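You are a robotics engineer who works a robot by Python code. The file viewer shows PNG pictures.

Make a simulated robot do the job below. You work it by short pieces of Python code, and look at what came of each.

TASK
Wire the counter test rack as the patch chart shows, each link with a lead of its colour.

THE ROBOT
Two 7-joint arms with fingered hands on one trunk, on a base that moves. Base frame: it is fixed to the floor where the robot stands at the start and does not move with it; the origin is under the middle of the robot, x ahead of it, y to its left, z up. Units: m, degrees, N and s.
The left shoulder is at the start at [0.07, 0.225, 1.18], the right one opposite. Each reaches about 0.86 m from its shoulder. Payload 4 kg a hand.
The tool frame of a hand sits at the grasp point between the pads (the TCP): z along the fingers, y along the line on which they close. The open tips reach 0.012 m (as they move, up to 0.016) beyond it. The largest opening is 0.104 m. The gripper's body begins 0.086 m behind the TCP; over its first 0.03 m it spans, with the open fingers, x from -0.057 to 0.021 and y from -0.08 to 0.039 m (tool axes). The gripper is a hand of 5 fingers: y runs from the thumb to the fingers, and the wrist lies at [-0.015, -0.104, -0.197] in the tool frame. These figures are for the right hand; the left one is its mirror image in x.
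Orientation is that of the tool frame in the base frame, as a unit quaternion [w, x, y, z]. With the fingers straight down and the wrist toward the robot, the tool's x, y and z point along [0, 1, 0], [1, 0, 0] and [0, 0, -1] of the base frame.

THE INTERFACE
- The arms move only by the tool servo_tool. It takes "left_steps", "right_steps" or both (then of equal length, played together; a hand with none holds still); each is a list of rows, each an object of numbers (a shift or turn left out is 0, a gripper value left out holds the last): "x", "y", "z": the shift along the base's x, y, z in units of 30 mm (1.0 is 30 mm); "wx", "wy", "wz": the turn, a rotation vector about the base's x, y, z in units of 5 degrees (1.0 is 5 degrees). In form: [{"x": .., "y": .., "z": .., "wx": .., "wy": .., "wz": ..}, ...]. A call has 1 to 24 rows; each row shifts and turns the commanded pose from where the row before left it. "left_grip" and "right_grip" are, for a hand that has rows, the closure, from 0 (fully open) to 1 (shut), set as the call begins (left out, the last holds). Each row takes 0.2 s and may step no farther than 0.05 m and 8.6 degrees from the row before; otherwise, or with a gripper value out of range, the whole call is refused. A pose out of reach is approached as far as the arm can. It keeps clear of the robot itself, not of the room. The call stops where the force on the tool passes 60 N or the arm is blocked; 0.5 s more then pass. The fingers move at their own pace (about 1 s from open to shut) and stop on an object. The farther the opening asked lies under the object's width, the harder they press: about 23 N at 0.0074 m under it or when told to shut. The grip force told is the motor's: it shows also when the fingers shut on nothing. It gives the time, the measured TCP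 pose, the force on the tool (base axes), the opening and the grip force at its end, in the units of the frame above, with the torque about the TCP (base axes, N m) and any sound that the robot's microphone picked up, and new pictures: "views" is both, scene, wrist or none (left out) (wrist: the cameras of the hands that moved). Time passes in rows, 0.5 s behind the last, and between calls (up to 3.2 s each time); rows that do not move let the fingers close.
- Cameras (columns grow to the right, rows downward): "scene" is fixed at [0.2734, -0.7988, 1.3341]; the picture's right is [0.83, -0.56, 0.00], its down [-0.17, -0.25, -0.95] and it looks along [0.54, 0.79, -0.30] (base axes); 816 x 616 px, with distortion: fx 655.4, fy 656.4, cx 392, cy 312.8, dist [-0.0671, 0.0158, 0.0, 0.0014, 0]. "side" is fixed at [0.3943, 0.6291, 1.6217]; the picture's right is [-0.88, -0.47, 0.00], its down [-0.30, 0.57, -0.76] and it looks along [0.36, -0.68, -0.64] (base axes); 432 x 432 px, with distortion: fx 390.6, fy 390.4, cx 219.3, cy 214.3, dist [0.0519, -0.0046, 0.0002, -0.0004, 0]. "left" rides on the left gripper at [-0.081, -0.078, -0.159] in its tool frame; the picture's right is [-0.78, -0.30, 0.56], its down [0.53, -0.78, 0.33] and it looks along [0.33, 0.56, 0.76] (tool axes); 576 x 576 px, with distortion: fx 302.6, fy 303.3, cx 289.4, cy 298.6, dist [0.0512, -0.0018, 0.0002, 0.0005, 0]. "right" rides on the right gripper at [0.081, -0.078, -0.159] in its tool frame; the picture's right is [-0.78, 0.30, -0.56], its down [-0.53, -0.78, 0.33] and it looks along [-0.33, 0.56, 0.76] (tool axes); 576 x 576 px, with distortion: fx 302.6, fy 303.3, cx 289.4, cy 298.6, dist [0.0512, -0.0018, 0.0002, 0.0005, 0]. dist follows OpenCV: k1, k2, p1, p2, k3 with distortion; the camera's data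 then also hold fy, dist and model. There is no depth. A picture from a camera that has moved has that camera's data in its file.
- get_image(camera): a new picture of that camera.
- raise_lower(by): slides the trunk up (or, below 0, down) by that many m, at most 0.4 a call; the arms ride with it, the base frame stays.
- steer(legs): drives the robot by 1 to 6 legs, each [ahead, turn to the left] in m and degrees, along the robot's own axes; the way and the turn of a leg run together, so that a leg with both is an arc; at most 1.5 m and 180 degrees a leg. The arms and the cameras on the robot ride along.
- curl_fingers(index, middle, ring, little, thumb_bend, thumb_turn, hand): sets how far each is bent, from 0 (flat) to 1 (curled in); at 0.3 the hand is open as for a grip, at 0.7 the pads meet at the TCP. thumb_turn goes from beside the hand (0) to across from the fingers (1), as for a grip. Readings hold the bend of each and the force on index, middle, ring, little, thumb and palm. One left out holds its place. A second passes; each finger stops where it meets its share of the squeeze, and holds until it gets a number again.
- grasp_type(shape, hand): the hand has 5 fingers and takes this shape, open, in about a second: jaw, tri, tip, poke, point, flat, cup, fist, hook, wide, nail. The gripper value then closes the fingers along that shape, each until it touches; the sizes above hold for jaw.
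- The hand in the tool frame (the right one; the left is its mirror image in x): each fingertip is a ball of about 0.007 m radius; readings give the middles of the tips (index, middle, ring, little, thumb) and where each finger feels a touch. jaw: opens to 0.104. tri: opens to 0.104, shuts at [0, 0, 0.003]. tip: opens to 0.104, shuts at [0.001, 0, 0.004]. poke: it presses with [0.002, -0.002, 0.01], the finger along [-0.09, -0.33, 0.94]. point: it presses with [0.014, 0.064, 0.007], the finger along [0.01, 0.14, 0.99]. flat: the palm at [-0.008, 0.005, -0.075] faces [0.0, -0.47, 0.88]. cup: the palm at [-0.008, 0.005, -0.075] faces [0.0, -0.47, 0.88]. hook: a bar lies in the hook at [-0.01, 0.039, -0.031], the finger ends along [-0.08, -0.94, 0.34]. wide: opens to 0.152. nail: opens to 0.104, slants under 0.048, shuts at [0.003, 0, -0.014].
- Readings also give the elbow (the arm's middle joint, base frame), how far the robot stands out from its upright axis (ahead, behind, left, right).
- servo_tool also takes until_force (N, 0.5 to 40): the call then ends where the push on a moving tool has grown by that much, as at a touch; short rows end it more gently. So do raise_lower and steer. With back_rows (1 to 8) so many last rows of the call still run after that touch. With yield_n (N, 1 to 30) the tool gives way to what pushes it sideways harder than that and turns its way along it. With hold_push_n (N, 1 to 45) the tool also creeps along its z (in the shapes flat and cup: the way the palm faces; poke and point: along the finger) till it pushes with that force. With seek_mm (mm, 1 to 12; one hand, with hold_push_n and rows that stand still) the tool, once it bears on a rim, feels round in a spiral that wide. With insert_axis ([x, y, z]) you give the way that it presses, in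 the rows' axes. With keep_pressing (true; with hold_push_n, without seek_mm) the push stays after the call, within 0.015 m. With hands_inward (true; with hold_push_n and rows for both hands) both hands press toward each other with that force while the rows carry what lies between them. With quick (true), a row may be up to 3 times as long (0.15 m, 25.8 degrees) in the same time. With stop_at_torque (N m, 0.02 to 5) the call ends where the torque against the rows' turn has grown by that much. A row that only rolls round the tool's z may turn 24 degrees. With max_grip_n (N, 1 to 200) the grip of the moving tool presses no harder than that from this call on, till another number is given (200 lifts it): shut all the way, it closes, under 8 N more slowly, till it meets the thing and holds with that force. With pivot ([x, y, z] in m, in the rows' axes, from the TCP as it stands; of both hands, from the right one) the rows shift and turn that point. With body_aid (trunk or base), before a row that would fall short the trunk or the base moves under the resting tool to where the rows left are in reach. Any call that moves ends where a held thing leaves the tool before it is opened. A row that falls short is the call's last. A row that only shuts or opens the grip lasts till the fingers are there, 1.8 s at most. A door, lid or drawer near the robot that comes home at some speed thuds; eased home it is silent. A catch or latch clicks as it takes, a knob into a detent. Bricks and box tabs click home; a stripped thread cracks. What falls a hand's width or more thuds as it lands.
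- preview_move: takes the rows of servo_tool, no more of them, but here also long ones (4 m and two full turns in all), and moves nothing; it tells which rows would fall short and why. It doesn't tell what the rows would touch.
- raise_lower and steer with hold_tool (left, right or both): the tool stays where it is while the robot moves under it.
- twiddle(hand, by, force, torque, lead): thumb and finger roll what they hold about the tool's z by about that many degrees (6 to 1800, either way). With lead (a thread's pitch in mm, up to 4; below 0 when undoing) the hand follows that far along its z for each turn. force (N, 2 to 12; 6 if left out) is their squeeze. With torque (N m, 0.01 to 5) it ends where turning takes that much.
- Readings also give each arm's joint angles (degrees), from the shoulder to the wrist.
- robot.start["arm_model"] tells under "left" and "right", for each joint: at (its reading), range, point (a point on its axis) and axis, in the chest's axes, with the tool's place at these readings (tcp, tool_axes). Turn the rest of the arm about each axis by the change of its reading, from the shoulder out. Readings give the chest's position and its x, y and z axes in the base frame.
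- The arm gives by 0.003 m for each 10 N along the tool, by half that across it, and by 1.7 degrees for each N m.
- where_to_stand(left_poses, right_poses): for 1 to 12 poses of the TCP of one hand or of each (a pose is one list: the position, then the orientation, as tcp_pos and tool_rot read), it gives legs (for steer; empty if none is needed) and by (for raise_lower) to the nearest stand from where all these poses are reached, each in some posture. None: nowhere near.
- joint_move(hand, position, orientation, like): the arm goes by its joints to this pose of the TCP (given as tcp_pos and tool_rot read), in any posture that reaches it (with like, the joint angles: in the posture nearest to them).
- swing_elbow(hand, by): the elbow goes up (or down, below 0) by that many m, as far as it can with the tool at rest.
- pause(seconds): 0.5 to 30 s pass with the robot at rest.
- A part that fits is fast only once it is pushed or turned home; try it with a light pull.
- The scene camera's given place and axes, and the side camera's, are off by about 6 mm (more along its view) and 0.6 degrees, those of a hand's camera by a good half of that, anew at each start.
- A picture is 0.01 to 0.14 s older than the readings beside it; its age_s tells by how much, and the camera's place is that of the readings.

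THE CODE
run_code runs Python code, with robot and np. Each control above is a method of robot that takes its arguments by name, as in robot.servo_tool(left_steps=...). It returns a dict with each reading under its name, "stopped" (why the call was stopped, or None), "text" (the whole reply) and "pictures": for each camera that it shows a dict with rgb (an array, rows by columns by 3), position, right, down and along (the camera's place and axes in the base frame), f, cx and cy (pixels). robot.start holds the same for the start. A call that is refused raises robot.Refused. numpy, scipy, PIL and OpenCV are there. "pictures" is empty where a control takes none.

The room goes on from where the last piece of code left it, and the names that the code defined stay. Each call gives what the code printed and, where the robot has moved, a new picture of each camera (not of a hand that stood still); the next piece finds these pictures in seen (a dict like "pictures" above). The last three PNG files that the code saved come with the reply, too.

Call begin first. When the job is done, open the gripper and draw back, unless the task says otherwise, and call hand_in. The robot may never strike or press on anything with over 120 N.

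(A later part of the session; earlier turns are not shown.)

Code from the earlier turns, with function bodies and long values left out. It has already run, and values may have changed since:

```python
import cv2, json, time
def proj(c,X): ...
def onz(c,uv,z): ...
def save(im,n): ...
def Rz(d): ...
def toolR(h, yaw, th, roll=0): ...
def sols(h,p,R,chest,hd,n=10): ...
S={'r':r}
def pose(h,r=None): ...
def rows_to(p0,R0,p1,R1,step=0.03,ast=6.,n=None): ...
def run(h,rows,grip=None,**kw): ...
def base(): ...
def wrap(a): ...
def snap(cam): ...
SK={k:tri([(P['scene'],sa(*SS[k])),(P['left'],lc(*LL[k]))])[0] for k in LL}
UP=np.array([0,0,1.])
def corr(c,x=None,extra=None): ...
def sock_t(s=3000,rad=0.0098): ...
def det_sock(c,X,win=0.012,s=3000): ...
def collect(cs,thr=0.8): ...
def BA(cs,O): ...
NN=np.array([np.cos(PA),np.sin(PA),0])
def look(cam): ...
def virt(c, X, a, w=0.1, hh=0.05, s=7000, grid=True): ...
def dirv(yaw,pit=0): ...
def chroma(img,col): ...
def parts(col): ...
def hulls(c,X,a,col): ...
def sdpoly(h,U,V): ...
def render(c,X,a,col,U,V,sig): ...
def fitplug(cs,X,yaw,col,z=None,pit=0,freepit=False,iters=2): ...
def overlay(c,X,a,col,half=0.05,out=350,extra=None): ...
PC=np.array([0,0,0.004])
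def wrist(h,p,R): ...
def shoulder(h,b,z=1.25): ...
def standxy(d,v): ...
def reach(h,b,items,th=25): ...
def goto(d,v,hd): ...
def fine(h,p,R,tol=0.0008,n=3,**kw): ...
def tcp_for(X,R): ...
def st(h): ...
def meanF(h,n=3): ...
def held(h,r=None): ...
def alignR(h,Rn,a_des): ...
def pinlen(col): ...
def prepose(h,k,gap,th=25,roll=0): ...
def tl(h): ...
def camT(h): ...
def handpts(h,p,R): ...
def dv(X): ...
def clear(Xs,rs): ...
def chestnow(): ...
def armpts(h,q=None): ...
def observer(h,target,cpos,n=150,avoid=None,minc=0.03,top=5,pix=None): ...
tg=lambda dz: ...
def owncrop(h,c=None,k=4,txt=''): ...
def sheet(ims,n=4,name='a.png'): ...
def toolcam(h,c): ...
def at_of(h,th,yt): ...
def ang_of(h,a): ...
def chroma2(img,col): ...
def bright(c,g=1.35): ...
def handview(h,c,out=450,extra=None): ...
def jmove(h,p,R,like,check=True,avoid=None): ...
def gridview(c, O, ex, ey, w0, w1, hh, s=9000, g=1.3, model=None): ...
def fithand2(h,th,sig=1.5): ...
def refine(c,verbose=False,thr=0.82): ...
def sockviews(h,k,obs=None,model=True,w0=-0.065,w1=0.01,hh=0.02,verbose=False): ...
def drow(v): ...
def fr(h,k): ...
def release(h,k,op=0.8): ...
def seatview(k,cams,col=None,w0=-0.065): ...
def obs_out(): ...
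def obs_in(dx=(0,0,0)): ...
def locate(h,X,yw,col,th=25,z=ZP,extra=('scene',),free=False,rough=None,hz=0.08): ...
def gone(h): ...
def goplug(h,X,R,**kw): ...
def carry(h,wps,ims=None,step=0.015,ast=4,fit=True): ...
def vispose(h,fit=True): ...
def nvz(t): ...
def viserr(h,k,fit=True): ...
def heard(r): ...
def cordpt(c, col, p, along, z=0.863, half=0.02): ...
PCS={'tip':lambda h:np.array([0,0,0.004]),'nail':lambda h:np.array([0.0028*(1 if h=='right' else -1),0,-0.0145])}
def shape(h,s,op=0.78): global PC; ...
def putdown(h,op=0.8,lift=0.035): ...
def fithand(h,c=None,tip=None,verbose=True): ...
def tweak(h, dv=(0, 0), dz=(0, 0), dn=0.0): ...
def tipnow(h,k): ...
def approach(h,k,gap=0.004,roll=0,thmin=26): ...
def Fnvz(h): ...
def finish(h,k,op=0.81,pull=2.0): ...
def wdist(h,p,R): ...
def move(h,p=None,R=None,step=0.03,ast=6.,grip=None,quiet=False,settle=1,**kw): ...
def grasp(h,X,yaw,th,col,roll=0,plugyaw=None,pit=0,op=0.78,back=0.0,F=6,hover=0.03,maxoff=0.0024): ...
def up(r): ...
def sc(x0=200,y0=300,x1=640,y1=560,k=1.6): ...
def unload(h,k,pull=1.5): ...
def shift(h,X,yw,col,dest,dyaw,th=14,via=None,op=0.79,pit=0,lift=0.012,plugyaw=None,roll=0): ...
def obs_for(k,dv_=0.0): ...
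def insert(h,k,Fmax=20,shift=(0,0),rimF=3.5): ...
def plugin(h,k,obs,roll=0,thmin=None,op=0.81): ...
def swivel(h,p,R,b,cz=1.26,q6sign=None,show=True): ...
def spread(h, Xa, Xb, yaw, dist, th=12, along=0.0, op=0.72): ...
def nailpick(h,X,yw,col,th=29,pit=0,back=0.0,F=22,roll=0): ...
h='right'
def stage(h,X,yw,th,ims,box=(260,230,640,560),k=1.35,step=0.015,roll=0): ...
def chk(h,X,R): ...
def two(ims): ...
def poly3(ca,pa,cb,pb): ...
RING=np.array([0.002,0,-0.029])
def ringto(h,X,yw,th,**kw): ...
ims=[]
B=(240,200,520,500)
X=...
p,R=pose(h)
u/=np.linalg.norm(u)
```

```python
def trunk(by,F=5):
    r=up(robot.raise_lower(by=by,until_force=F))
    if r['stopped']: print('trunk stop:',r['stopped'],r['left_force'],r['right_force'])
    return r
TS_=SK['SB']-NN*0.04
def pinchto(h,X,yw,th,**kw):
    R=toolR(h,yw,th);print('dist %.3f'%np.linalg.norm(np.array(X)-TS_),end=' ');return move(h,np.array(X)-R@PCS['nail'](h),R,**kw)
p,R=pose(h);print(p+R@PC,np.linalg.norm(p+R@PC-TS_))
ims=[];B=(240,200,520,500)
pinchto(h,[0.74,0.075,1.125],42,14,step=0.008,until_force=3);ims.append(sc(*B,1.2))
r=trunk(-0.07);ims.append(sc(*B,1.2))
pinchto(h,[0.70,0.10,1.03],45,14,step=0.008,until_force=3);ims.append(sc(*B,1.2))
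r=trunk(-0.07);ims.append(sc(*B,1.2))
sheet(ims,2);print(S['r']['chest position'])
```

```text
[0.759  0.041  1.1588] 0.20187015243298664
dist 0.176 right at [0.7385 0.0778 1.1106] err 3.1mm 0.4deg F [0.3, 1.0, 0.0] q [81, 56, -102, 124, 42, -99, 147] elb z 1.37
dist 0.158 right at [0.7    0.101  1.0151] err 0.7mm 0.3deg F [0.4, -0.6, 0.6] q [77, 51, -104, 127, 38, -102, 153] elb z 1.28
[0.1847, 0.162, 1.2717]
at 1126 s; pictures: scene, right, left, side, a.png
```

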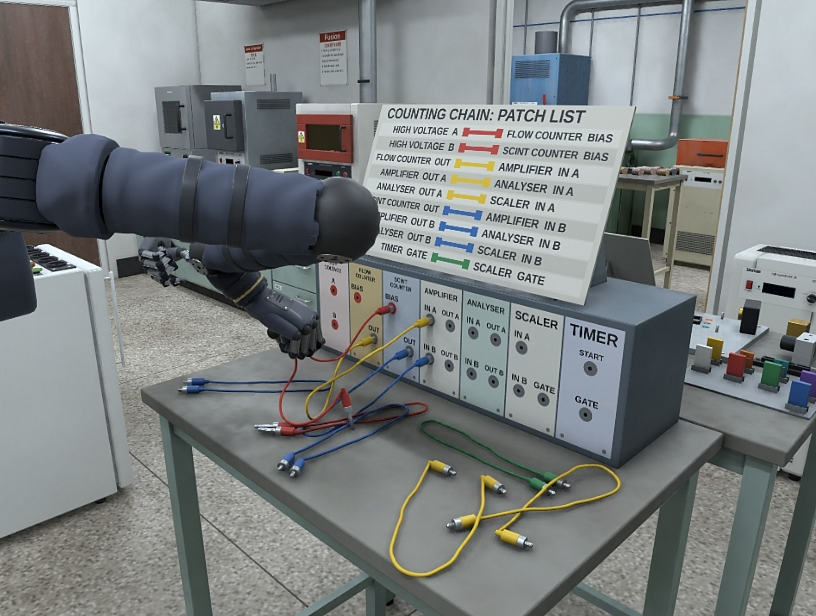

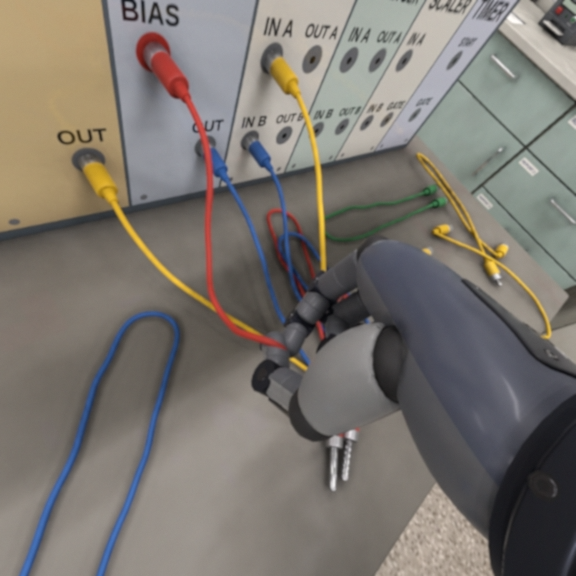

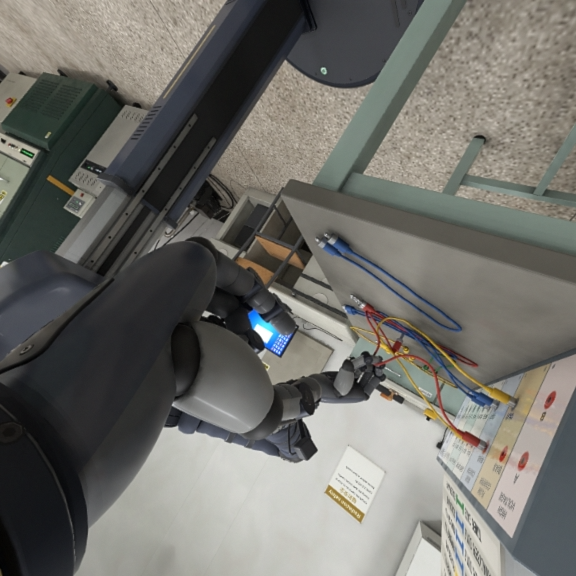

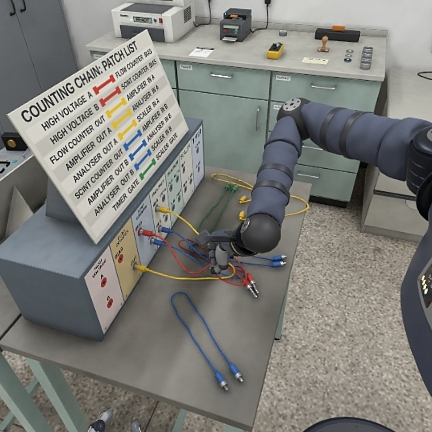

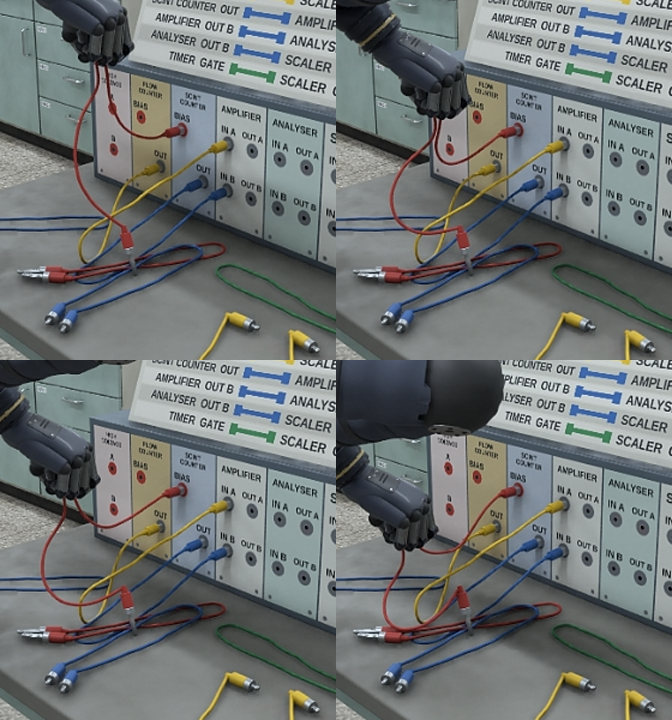

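```python
pinchto(h,[0.695,0.115,0.945],48,14,step=0.008,until_force=3)
run(h,[{}]*5,grip=0.55,max_grip_n=6);ims=[sc(*B,1.7)]
r=run(h,[drow(UP*0.01)]*5+[{}],until_force=3);ims.append(sc(*B,1.7));tl(h)
move(h,[0.70,0.03,1.0],toolR(h,70,12),until_force=3)
sheet(ims,2);c=refine(look(h));s=look('scene');sd=look('side')
save(cv2.resize(np.ascontiguousarray(s['rgb'][330:460,250:420]),None,fx=6,fy=6,interpolation=cv2.INTER_CUBIC),'b.png')
```

```text
dist 0.166 right at [0.696  0.1148 0.9319] err 1.9mm 0.4deg F [-0.1, -0.4, -0.2] q [76, 49, -106, 126, 36, -100, 152] elb z 1.21
t 1131.6 gap 46.6 gF 0.0 ff [0.0, 0.0, 0.0, 0.0, 0.1] F [-0.1, 0.5, 0.0] tips [0.3, 29.7, -13.8] [1.3, -32.6, -13.5] touch ['--', '--']
right at [0.7019 0.0314 1.001 ] err 2.6mm 0.2deg F [-0.3, 0.5, -0.6] q [87, 78, -107, 139, 36, -80, 116] elb z 1.26
at 1136 s; pictures: scene, right, side, a.png, b.png
```

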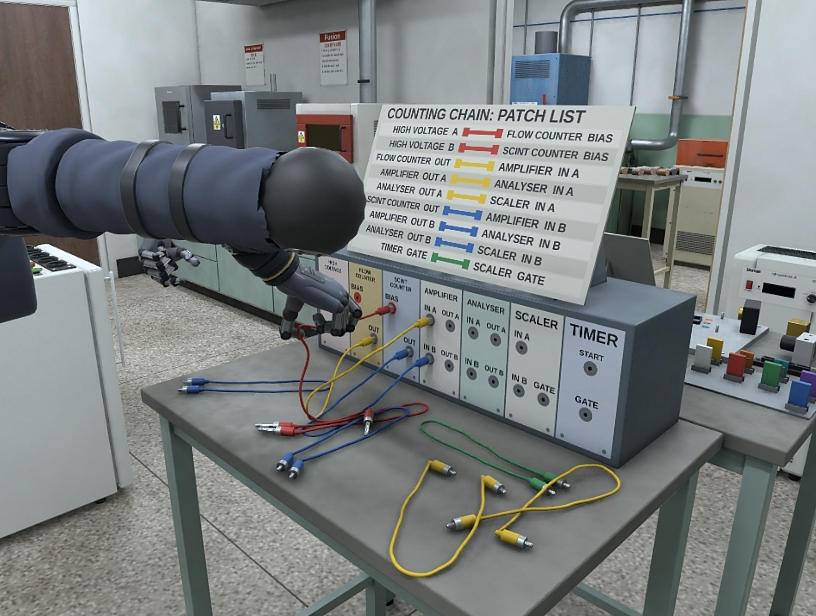

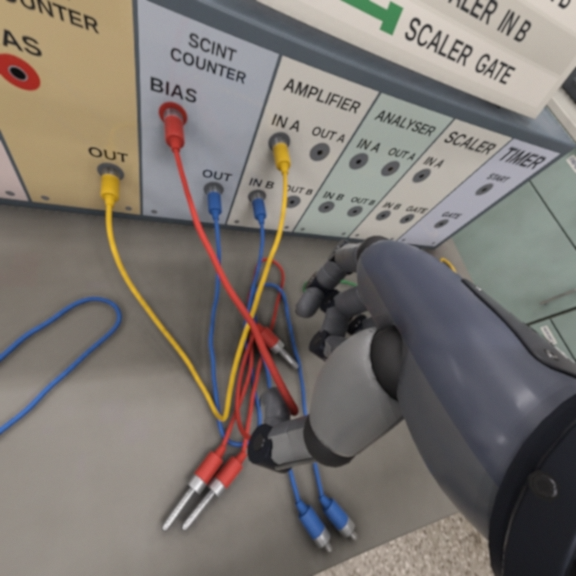

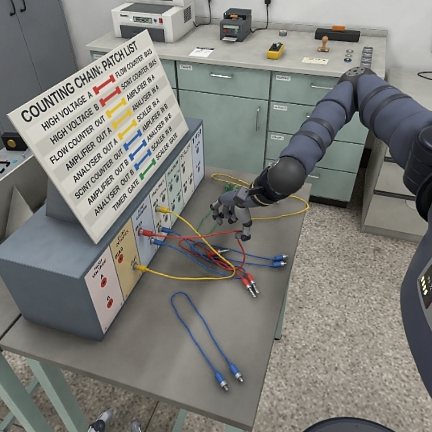

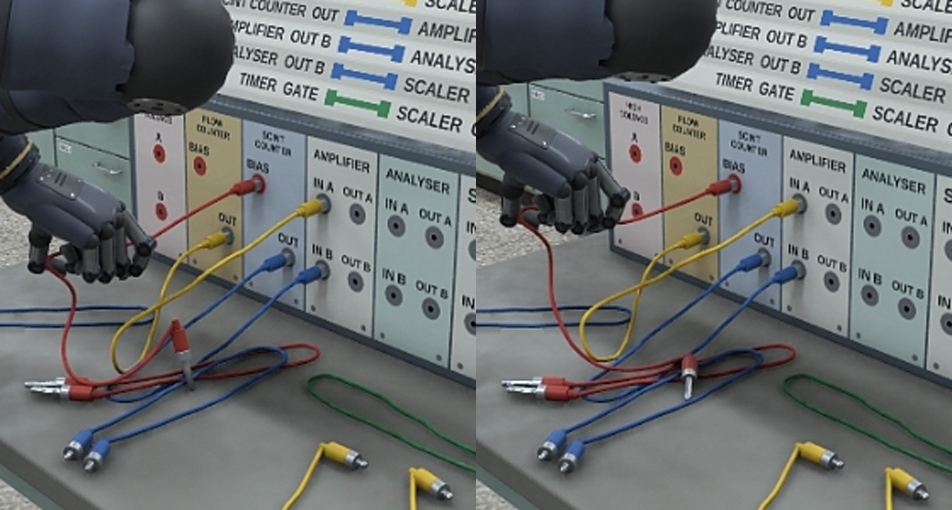

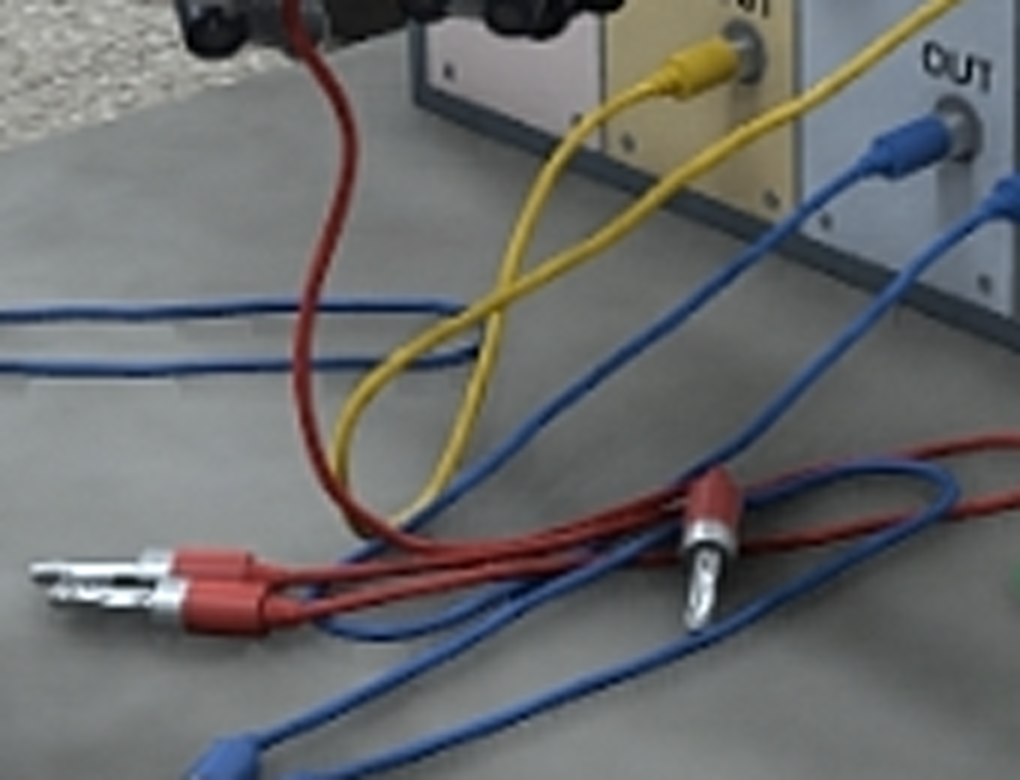

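```python
def thumb(h):
    p,R=pose(h);return p+R@np.array(S['r'][h+'_fingertips'][4])
print(thumb(h),np.linalg.norm(thumb(h)-TS_))
ims=[]
for i in range(4):
    r=run(h,[drow([-0.0008,-0.005,-0.0002])]*5+[{},{}],until_force=2.5);print(thumb(h),'%.3f'%np.linalg.norm(thumb(h)-TS_),r.get('right_mean force'),r['stopped'])
    ims.append(sc(*B,0.9))
    if r['stopped']: break
sheet(ims,4);save(cv2.resize(np.ascontiguousarray(snap(h)['rgb'][280:500,180:400]),None,fx=3,fy=3,interpolation=cv2.INTER_CUBIC),'b.png')
```

```text
[0.672  0.0407 1.0142] 0.19580054218191206
[0.6687 0.0136 1.012 ] 0.210 [0.04, 0.31, -0.12] None
[ 0.6639 -0.0123  1.0118] 0.227 [-0.35, 0.31, 0.07] None
[ 0.6599 -0.0344  1.0118] 0.243 [0.0, 0.38, 0.09] None
[ 0.6581 -0.0602  1.0099] 0.261 [-0.09, 0.02, 0.24] None
at 1143 s; pictures: scene, right, side, a.png, b.png
```

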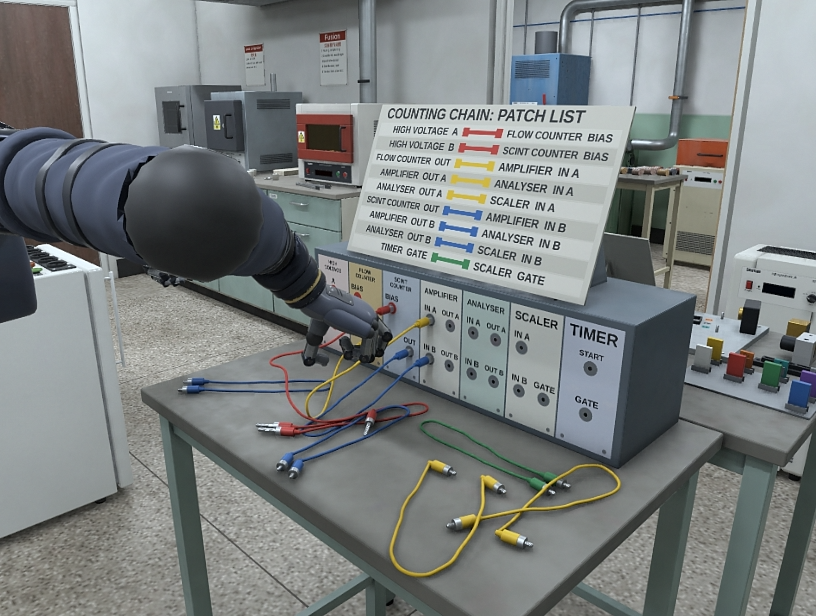

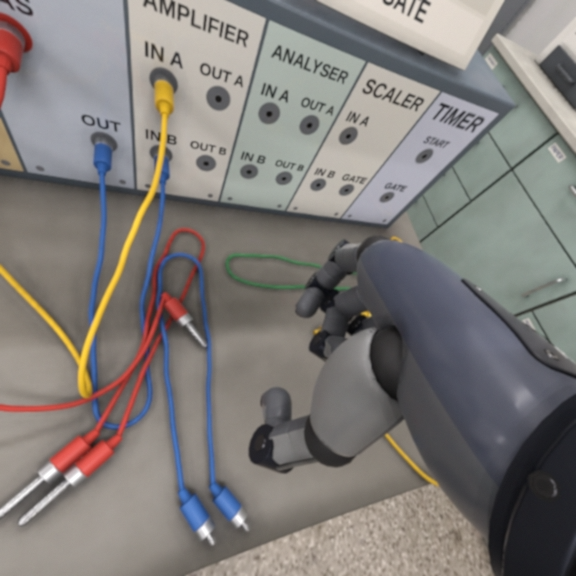

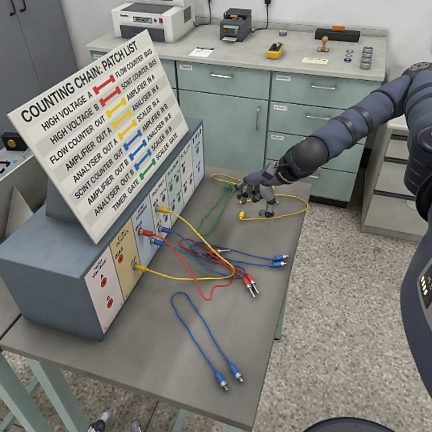

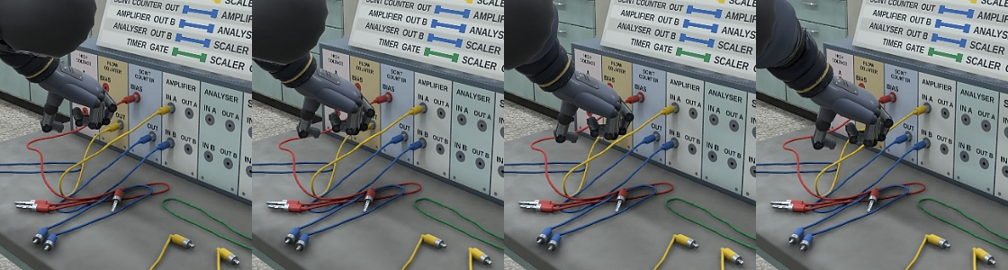

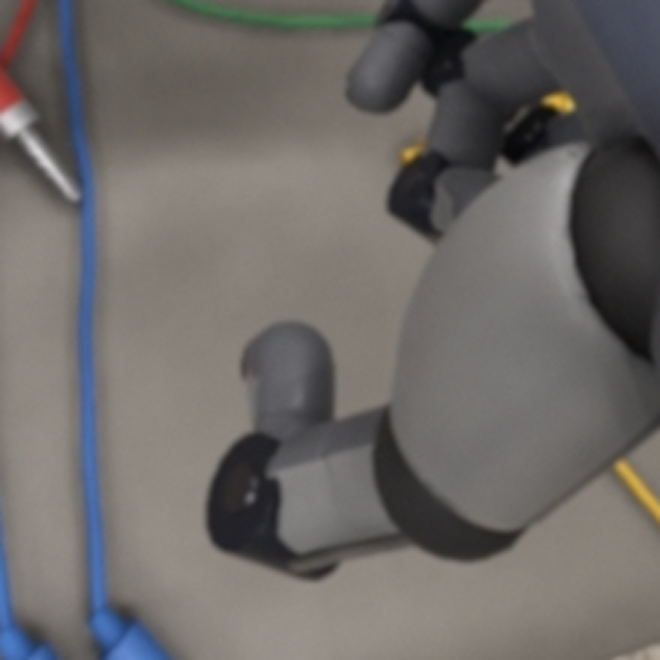

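```python
move(h,[0.69,0.03,1.02],toolR(h,75,10),until_force=3)
c=refine(look(h));s=look('scene');sd=look('side')
save(cv2.resize(np.ascontiguousarray(c['rgb'][250:500,50:300]),None,fx=4,fy=4,interpolation=cv2.INTER_CUBIC),'a.png')
save(cv2.resize(np.ascontiguousarray(s['rgb'][330:460,250:420]),None,fx=6,fy=6,interpolation=cv2.INTER_CUBIC),'b.png')
```

```text
right at [0.6856 0.0278 1.0191] err 5.0mm 0.1deg F [0.2, -0.2, 0.2] q [88, 81, -103, 142, 39, -80, 109] elb z 1.26
at 1147 s; pictures: scene, right, side, a.png, b.png
```

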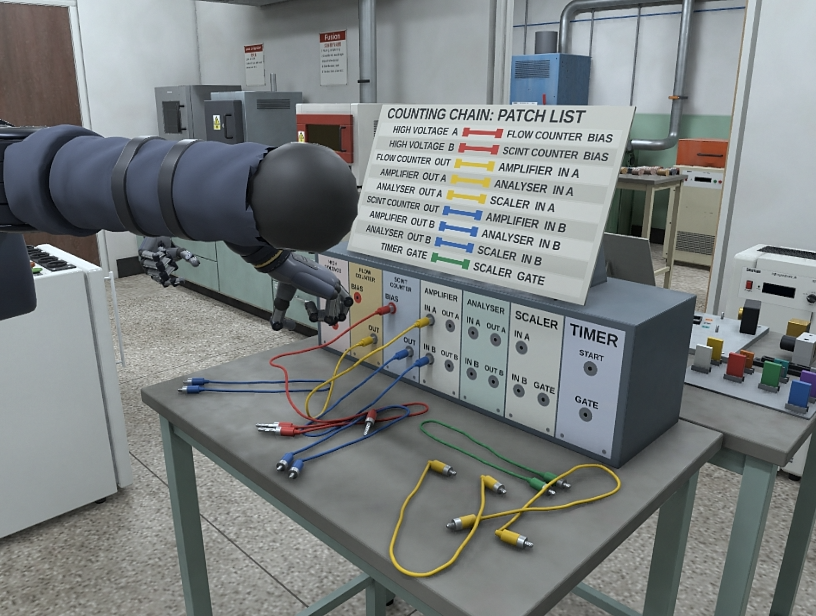

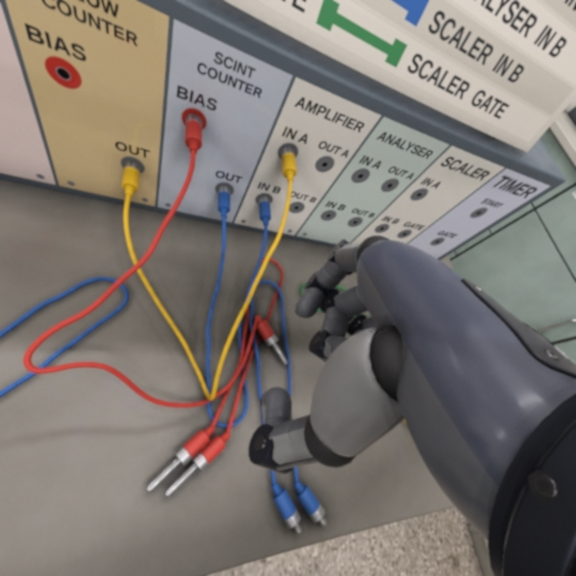

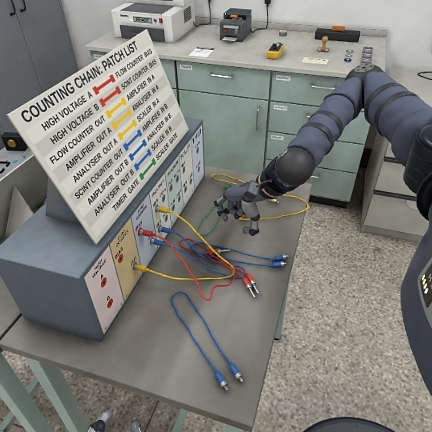

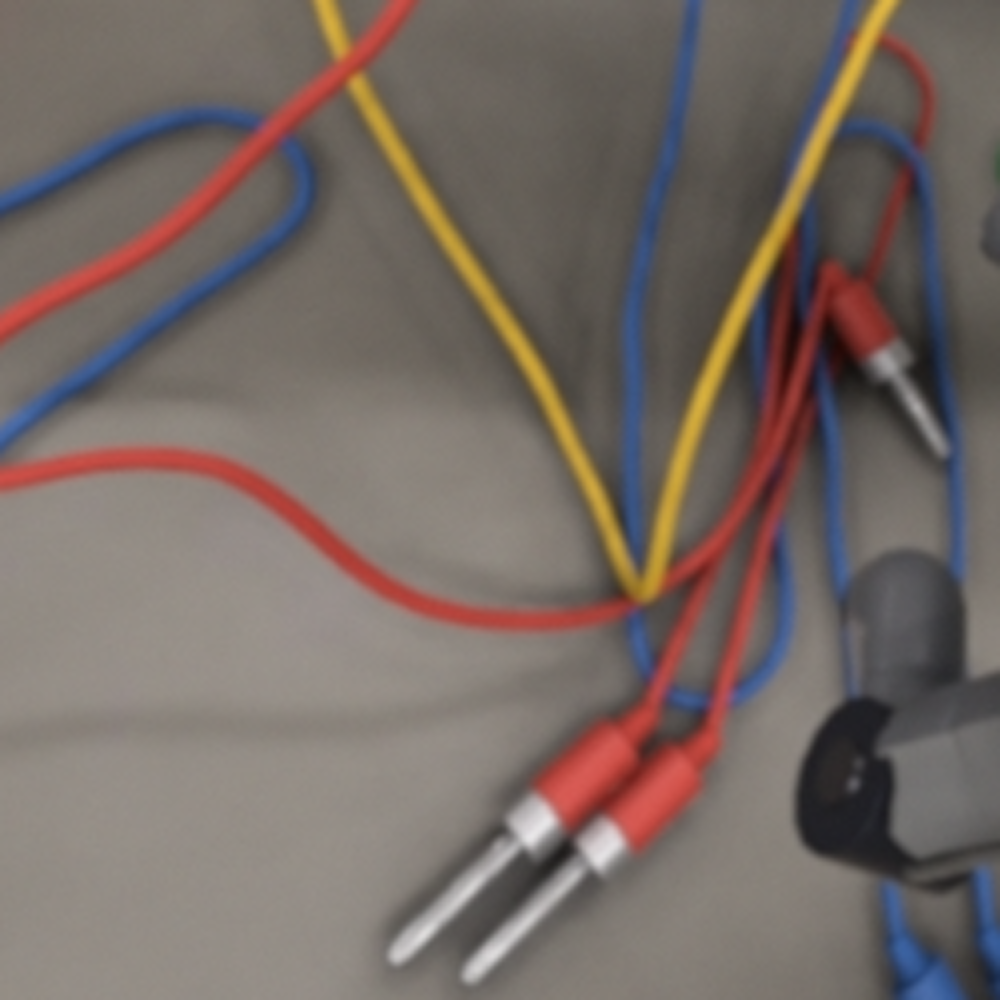

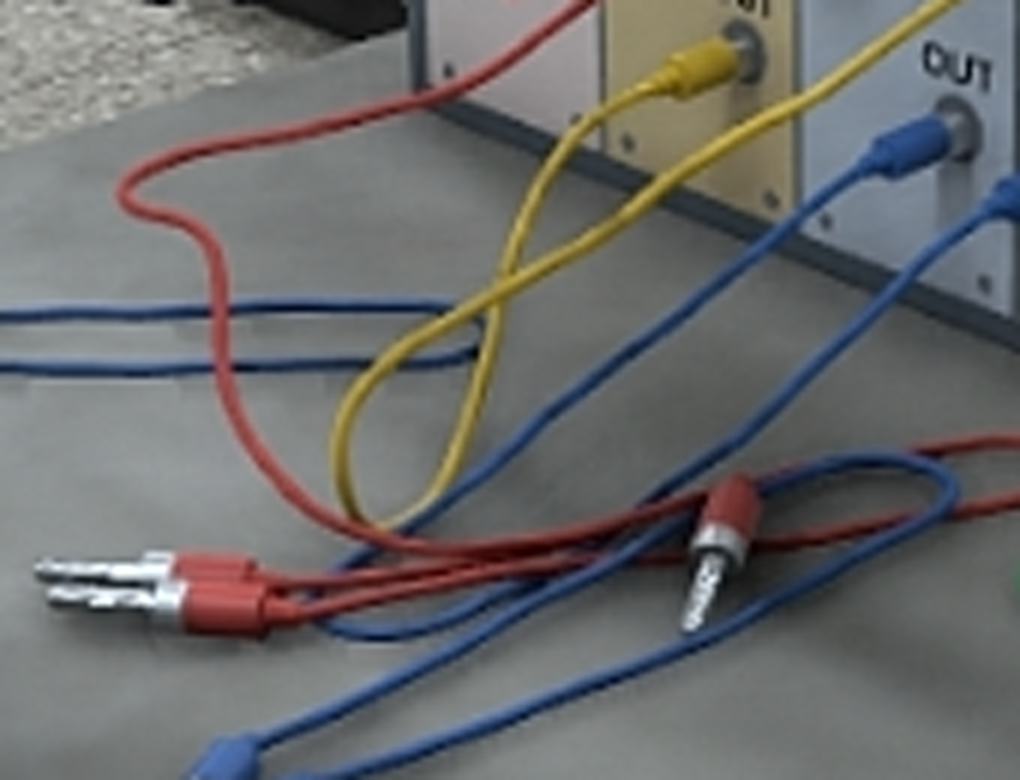

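```python
pb=np.array([(125,205),(180,220),(215,260),(218,330),(228,400),(265,470),(330,520),(420,548)])/6+[250,330]
C=poly3(c,[tuple(np.array(t)/4+[50,250]) for t in [(0,477),(100,460),(200,460),(270,490),(340,555),(420,605),(520,620),(610,612)]],s,pb)
X3,y3,p3,e=fitplug([c,s],np.array([0.755,-0.005,0.875]),-150,'red',z=None,freepit=True);print(X3,y3,p3,e)
```

```text
(np.float64(50.0), np.float64(369.25)) [0.679 0.161 0.922] miss 0.0 [0.203 0.214]
(np.float64(75.0), np.float64(365.0)) [0.683 0.148 0.922] miss 0.1 [0.201 0.2  ]
(np.float64(100.0), np.float64(365.0)) [0.69  0.136 0.903] miss 0.0 [0.196 0.187]
(np.float64(117.5), np.float64(372.5)) [0.683 0.121 0.921] miss 0.1 [0.206 0.174]
(np.float64(135.0), np.float64(388.75)) [0.679 0.107 0.888] miss 0.0 [0.213 0.161]
(np.float64(155.0), np.float64(401.25)) [0.662 0.091 0.945] miss 0.1 [0.232 0.148]
(np.float64(180.0), np.float64(405.0)) [0.662 0.073 0.94 ] miss 0.0 [0.235 0.13 ]
(np.float64(202.5), np.float64(403.0)) [0.676 0.048 0.876] miss 0.0 [0.226 0.103]
[ 0.7641 -0.0067  0.8722] -140.9354738090059 4.246926668498088 0.2971248440822356
at 1147 s; pictures: none, as the robot has not moved
```

```python
move(h,[0.77,0.10,1.02],toolR(h,60,10),until_force=3)
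c2=refine(look(h))
def depthscan(ca,pa,others,col,z0=0.862,z1=1.0):
    from scipy.ndimage import gaussian_filter,map_coordinates
    Ms=[gaussian_filter(chroma(o['rgb'],col).astype(np.float32),1.0) for o in others];out=[]
    for uv in pa:
        zs=np.arange(z0,z1,0.0005);Xs=np.array([onz(ca,np.array(uv,float),z) for z in zs]).reshape(-1,3);sco=np.zeros(len(zs))
        for o,M in zip(others,Ms):
            u=proj(o,Xs);sco+=map_coordinates(M,[u[:,1],u[:,0]],order=1,mode='constant')
        i=sco.argmax();out.append(Xs[i]);print(np.round(uv),np.round(Xs[i],3),'score %.2f'%sco[i])
    return np.array(out)
C=depthscan(c,[tuple(np.array(t)/4+[50,250]) for t in [(0,477),(100,460),(200,460),(270,490),(340,555),(420,605),(520,620),(610,612)]],[c2,s,sd],'red')
```

```text
right at [0.7714 0.1042 1.0213] err 4.6mm 0.4deg F [-0.4, 0.5, 0.4] q [89, 57, -100, 120, 47, -92, 123] elb z 1.26
[ 50. 369.] [0.679 0.161 0.922] score 1.59
[ 75. 365.] [0.683 0.148 0.923] score 1.36
[100. 365.] [0.686 0.133 0.922] score 1.38
[118. 372.] [0.684 0.121 0.916] score 1.45
[135. 389.] [0.676 0.107 0.901] score 1.87
[155. 401.] [0.67  0.089 0.89 ] score 1.60
[180. 405.] [0.662 0.073 0.938] score 2.00
[202. 403.] [0.67  0.053 0.912] score 1.41
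at 1152 s; pictures: scene, right, side
```

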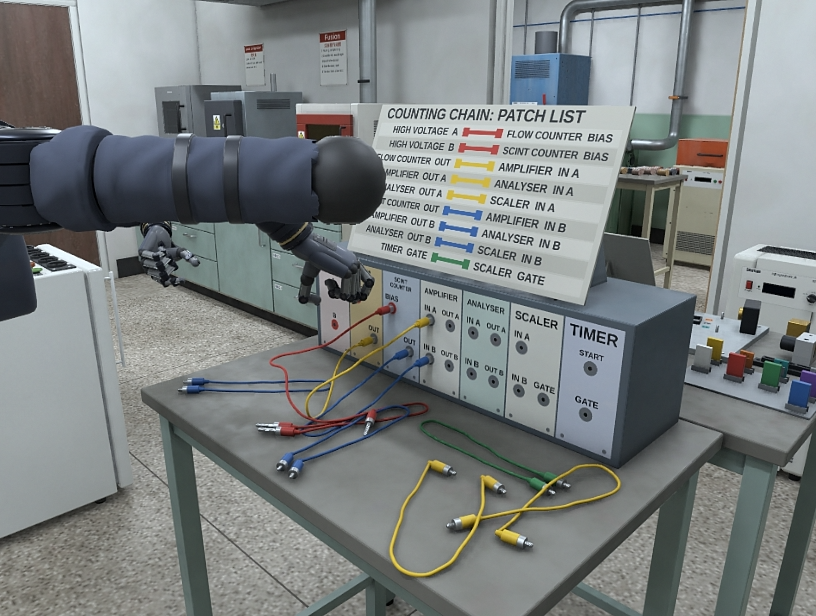

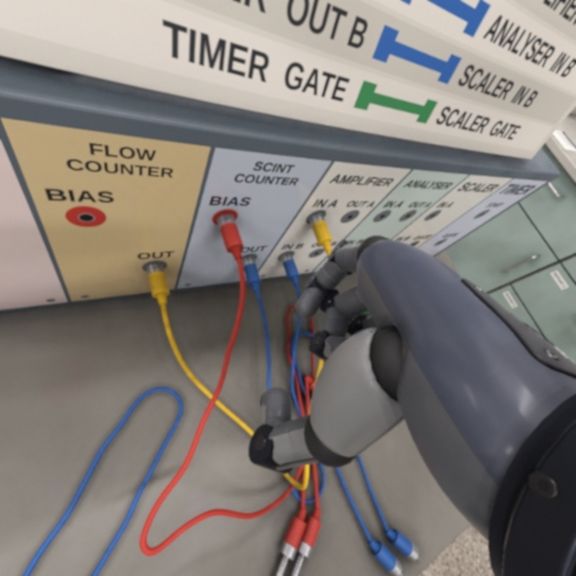

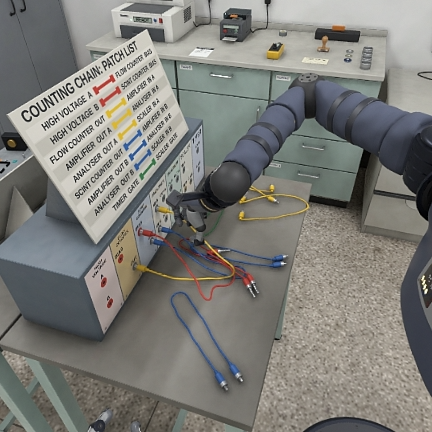

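```python
X=np.array([0.672,0.096,0.894]);R=toolR(h,72,12)
ringto(h,X+UP*0.075,72,12,grip=0.68,max_grip_n=6,until_force=3)
ringto(h,X-UP*0.002,72,12,step=0.008,until_force=3);ims=[snap(h)['rgb'][200:460,160:420]]
run(h,[{}]*5,grip=1.0,max_grip_n=10);tl(h);ims.append(snap(h)['rgb'][200:460,160:420])
sheet([cv2.resize(np.ascontiguousarray(i),None,fx=2,fy=2,interpolation=cv2.INTER_CUBIC) for i in ims],2,'b.png')
ims=[]
for X,yw,th in (([0.675,0.085,0.93],68,12),([0.70,0.06,0.99],58,12),([0.735,0.02,1.03],48,12)):
    r=pinchto(h,X,yw,th,step=0.008,until_force=3);ims.append(sc(*B,1.2))
    if r['stopped']: break
sheet(ims,3)
```

```text
right at [0.6713 0.0978 0.9415] err 3.1mm 0.5deg F [-0.1, -0.9, 0.4] q [78, 62, -109, 136, 26, -85, 130] elb z 1.22
right at [0.6752 0.1    0.8621] err 2.2mm 0.2deg F [0.9, 0.2, 1.3] q [69, 56, -114, 126, 15, -80, 137] elb z 1.19
t 1163.9 gap 0.0 gF 10.4 ff [0.0, 0.1, 0.0, 0.0, 0.0] F [-0.09, 0.13, 0.44] tips [4.1, 3.8, -13.7] [2.2, -6.7, -14.2] touch ['--', '--']
dist 0.192 right at [0.674  0.0846 0.9132] err 2.4mm 0.3deg F [-0.4, -0.5, -1.0] q [74, 61, -111, 133, 22, -86, 135] elb z 1.22
dist 0.162 right at [0.7033 0.0599 0.9784] err 4.5mm 0.3deg F [-0.1, 0.3, 0.5] q [84, 66, -106, 135, 37, -92, 134] elb z 1.24
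dist 0.154 right at [0.7332 0.0215 1.0147] err 2.4mm 0.4deg F [-0.4, -0.5, -0.1] q [87, 70, -101, 132, 44, -95, 132] elb z 1.26
at 1177 s; pictures: scene, right, side, b.png, a.png
```

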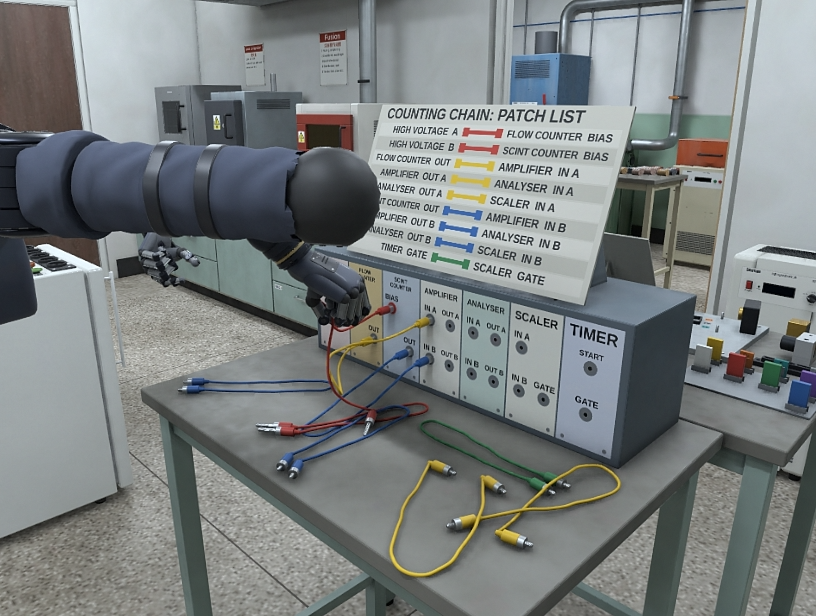

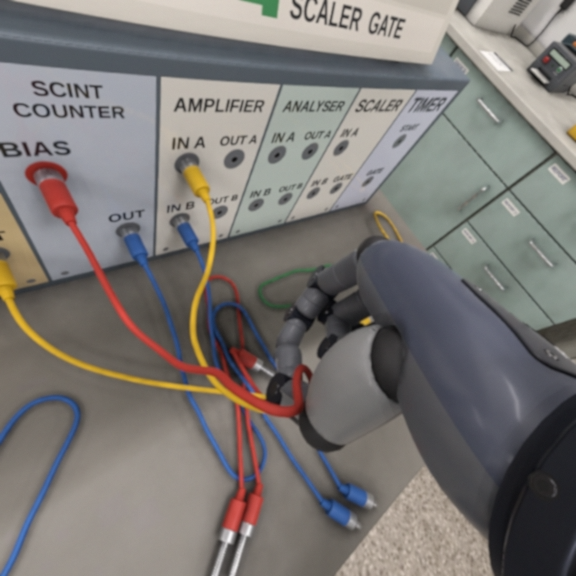

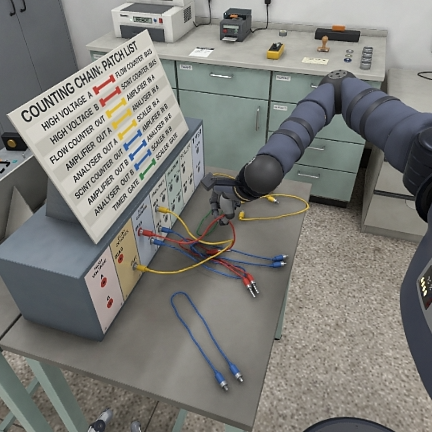

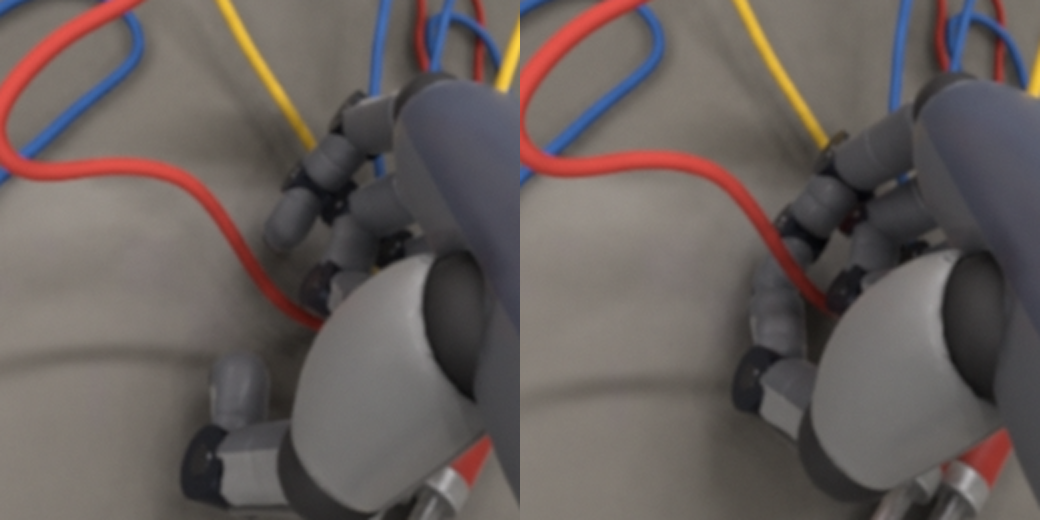

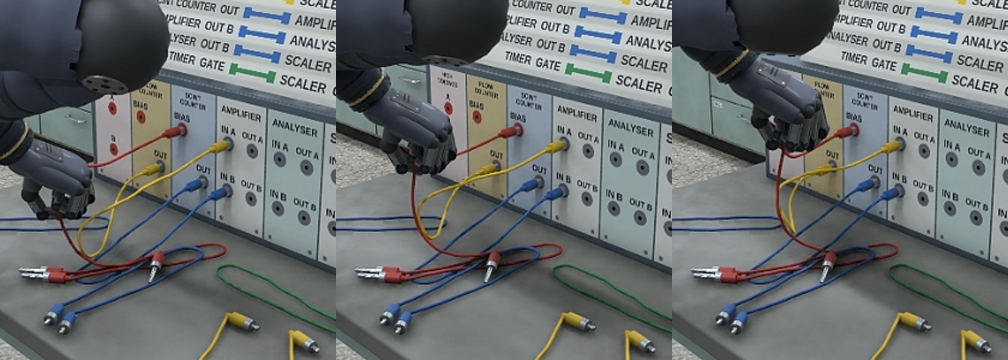

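```python
ims=[];B=(240,170,520,470)
pinchto(h,[0.73,0.015,1.07],48,13,step=0.008,until_force=3);ims.append(sc(*B,1.2))
for i in range(4):
    r=trunk(0.035,3);p,R=pose(h);print(np.round(p+R@PC,3),'%.3f'%np.linalg.norm(p+R@PC-TS_),r['right_force']);ims.append(sc(*B,1.2))
    if r['stopped'] or np.linalg.norm(r['right_force'])>2.5: break
sheet(ims,3)
```

```text
dist 0.174 right at [0.7288 0.0142 1.0559] err 2.1mm 0.2deg F [-0.3, 0.0, 0.2] q [92, 73, -98, 134, 49, -98, 129] elb z 1.27
[0.731 0.014 1.105] 0.192 [0.4, 0.2, -0.5]
[0.732 0.013 1.14 ] 0.213 [0.2, 0.7, -0.5]
trunk stop: the force on the tool changed by as much as was asked; the commanded pose is now the measured one [-0.2, 0.3, 0.4] [0.7, 1.5, -1.6]
[0.732 0.014 1.17 ] 0.234 [0.7, 1.5, -1.6]
at 1194 s; pictures: scene, right, left, side, a.png
```

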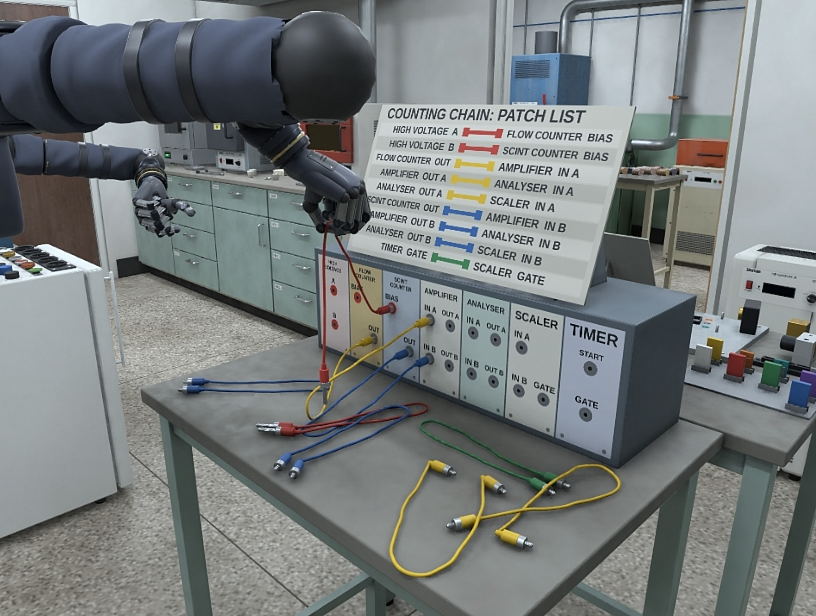

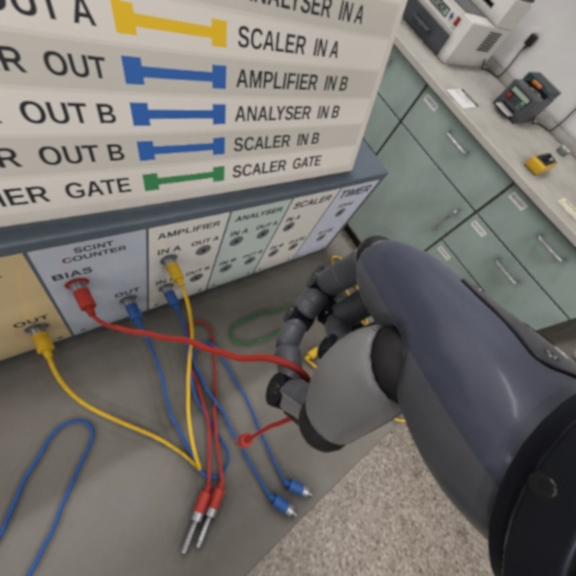

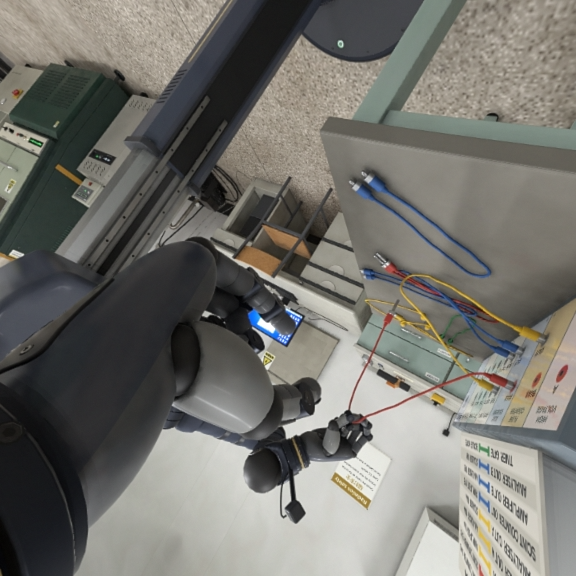

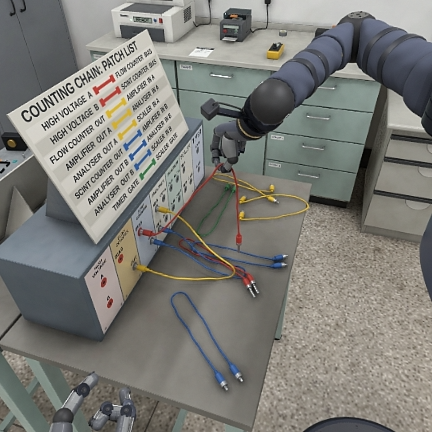

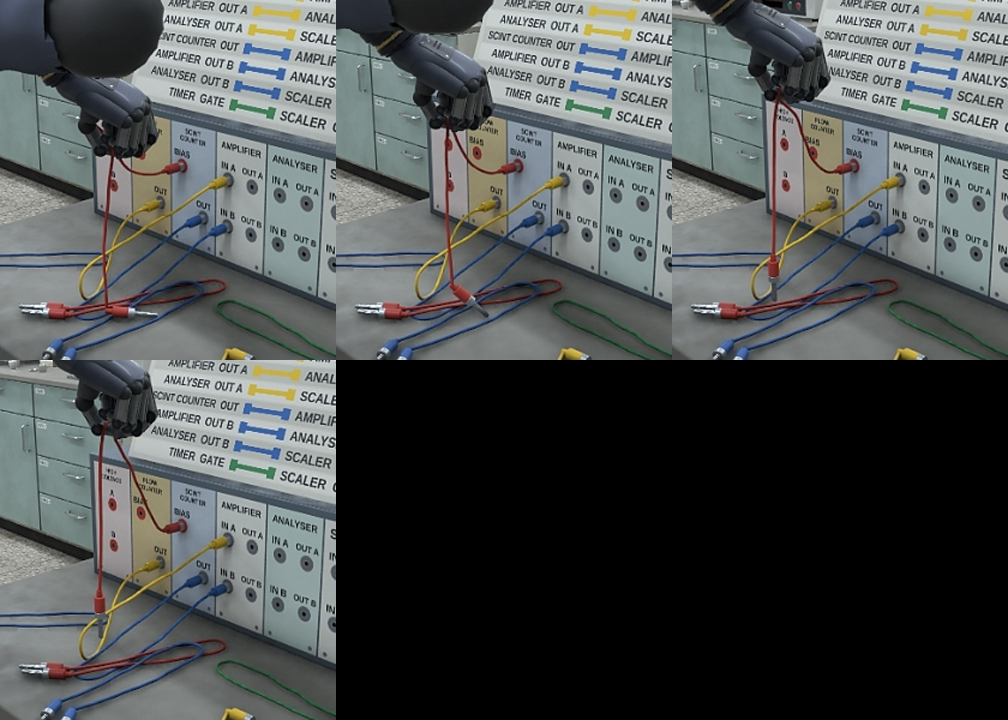

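```python
ims=[];B=(200,140,480,470)
for X,yw,th in (([0.738,0.045,1.185],50,15),([0.745,0.09,1.198],52,17),([0.75,0.15,1.198],56,17),([0.765,0.22,1.18],60,17),([0.785,0.275,1.145],64,17)):
    R=toolR(h,yw,th);print('clr %.3f'%clear(*handpts(h,np.array(X)-R@PC,R)).min(),end=' ')
    r=pinchto(h,X,yw,th,step=0.006,until_force=3.5);ims.append(sc(*B,1.2))
    if r['stopped']: break
sheet(ims,3)
```

```text
clr 0.174 dist 0.232 right at [0.738  0.0462 1.171 ] err 1.1mm 0.3deg F [2.6, 0.1, -2.0] q [92, 69, -95, 133, 51, -99, 130] elb z 1.37
clr 0.170 dist 0.231 right at [0.7459 0.091  1.1798] err 3.5mm 0.5deg F [0.9, -1.2, -2.3] q [92, 61, -93, 130, 51, -100, 132] elb z 1.38
clr 0.158 dist 0.231 right at [0.753  0.1422 1.1829] err 9.3mm 0.3deg F [2.6, 0.0, -4.7] q [92, 52, -93, 125, 52, -100, 132] elb z 1.38
at 1207 s; pictures: scene, right, side, a.png
```

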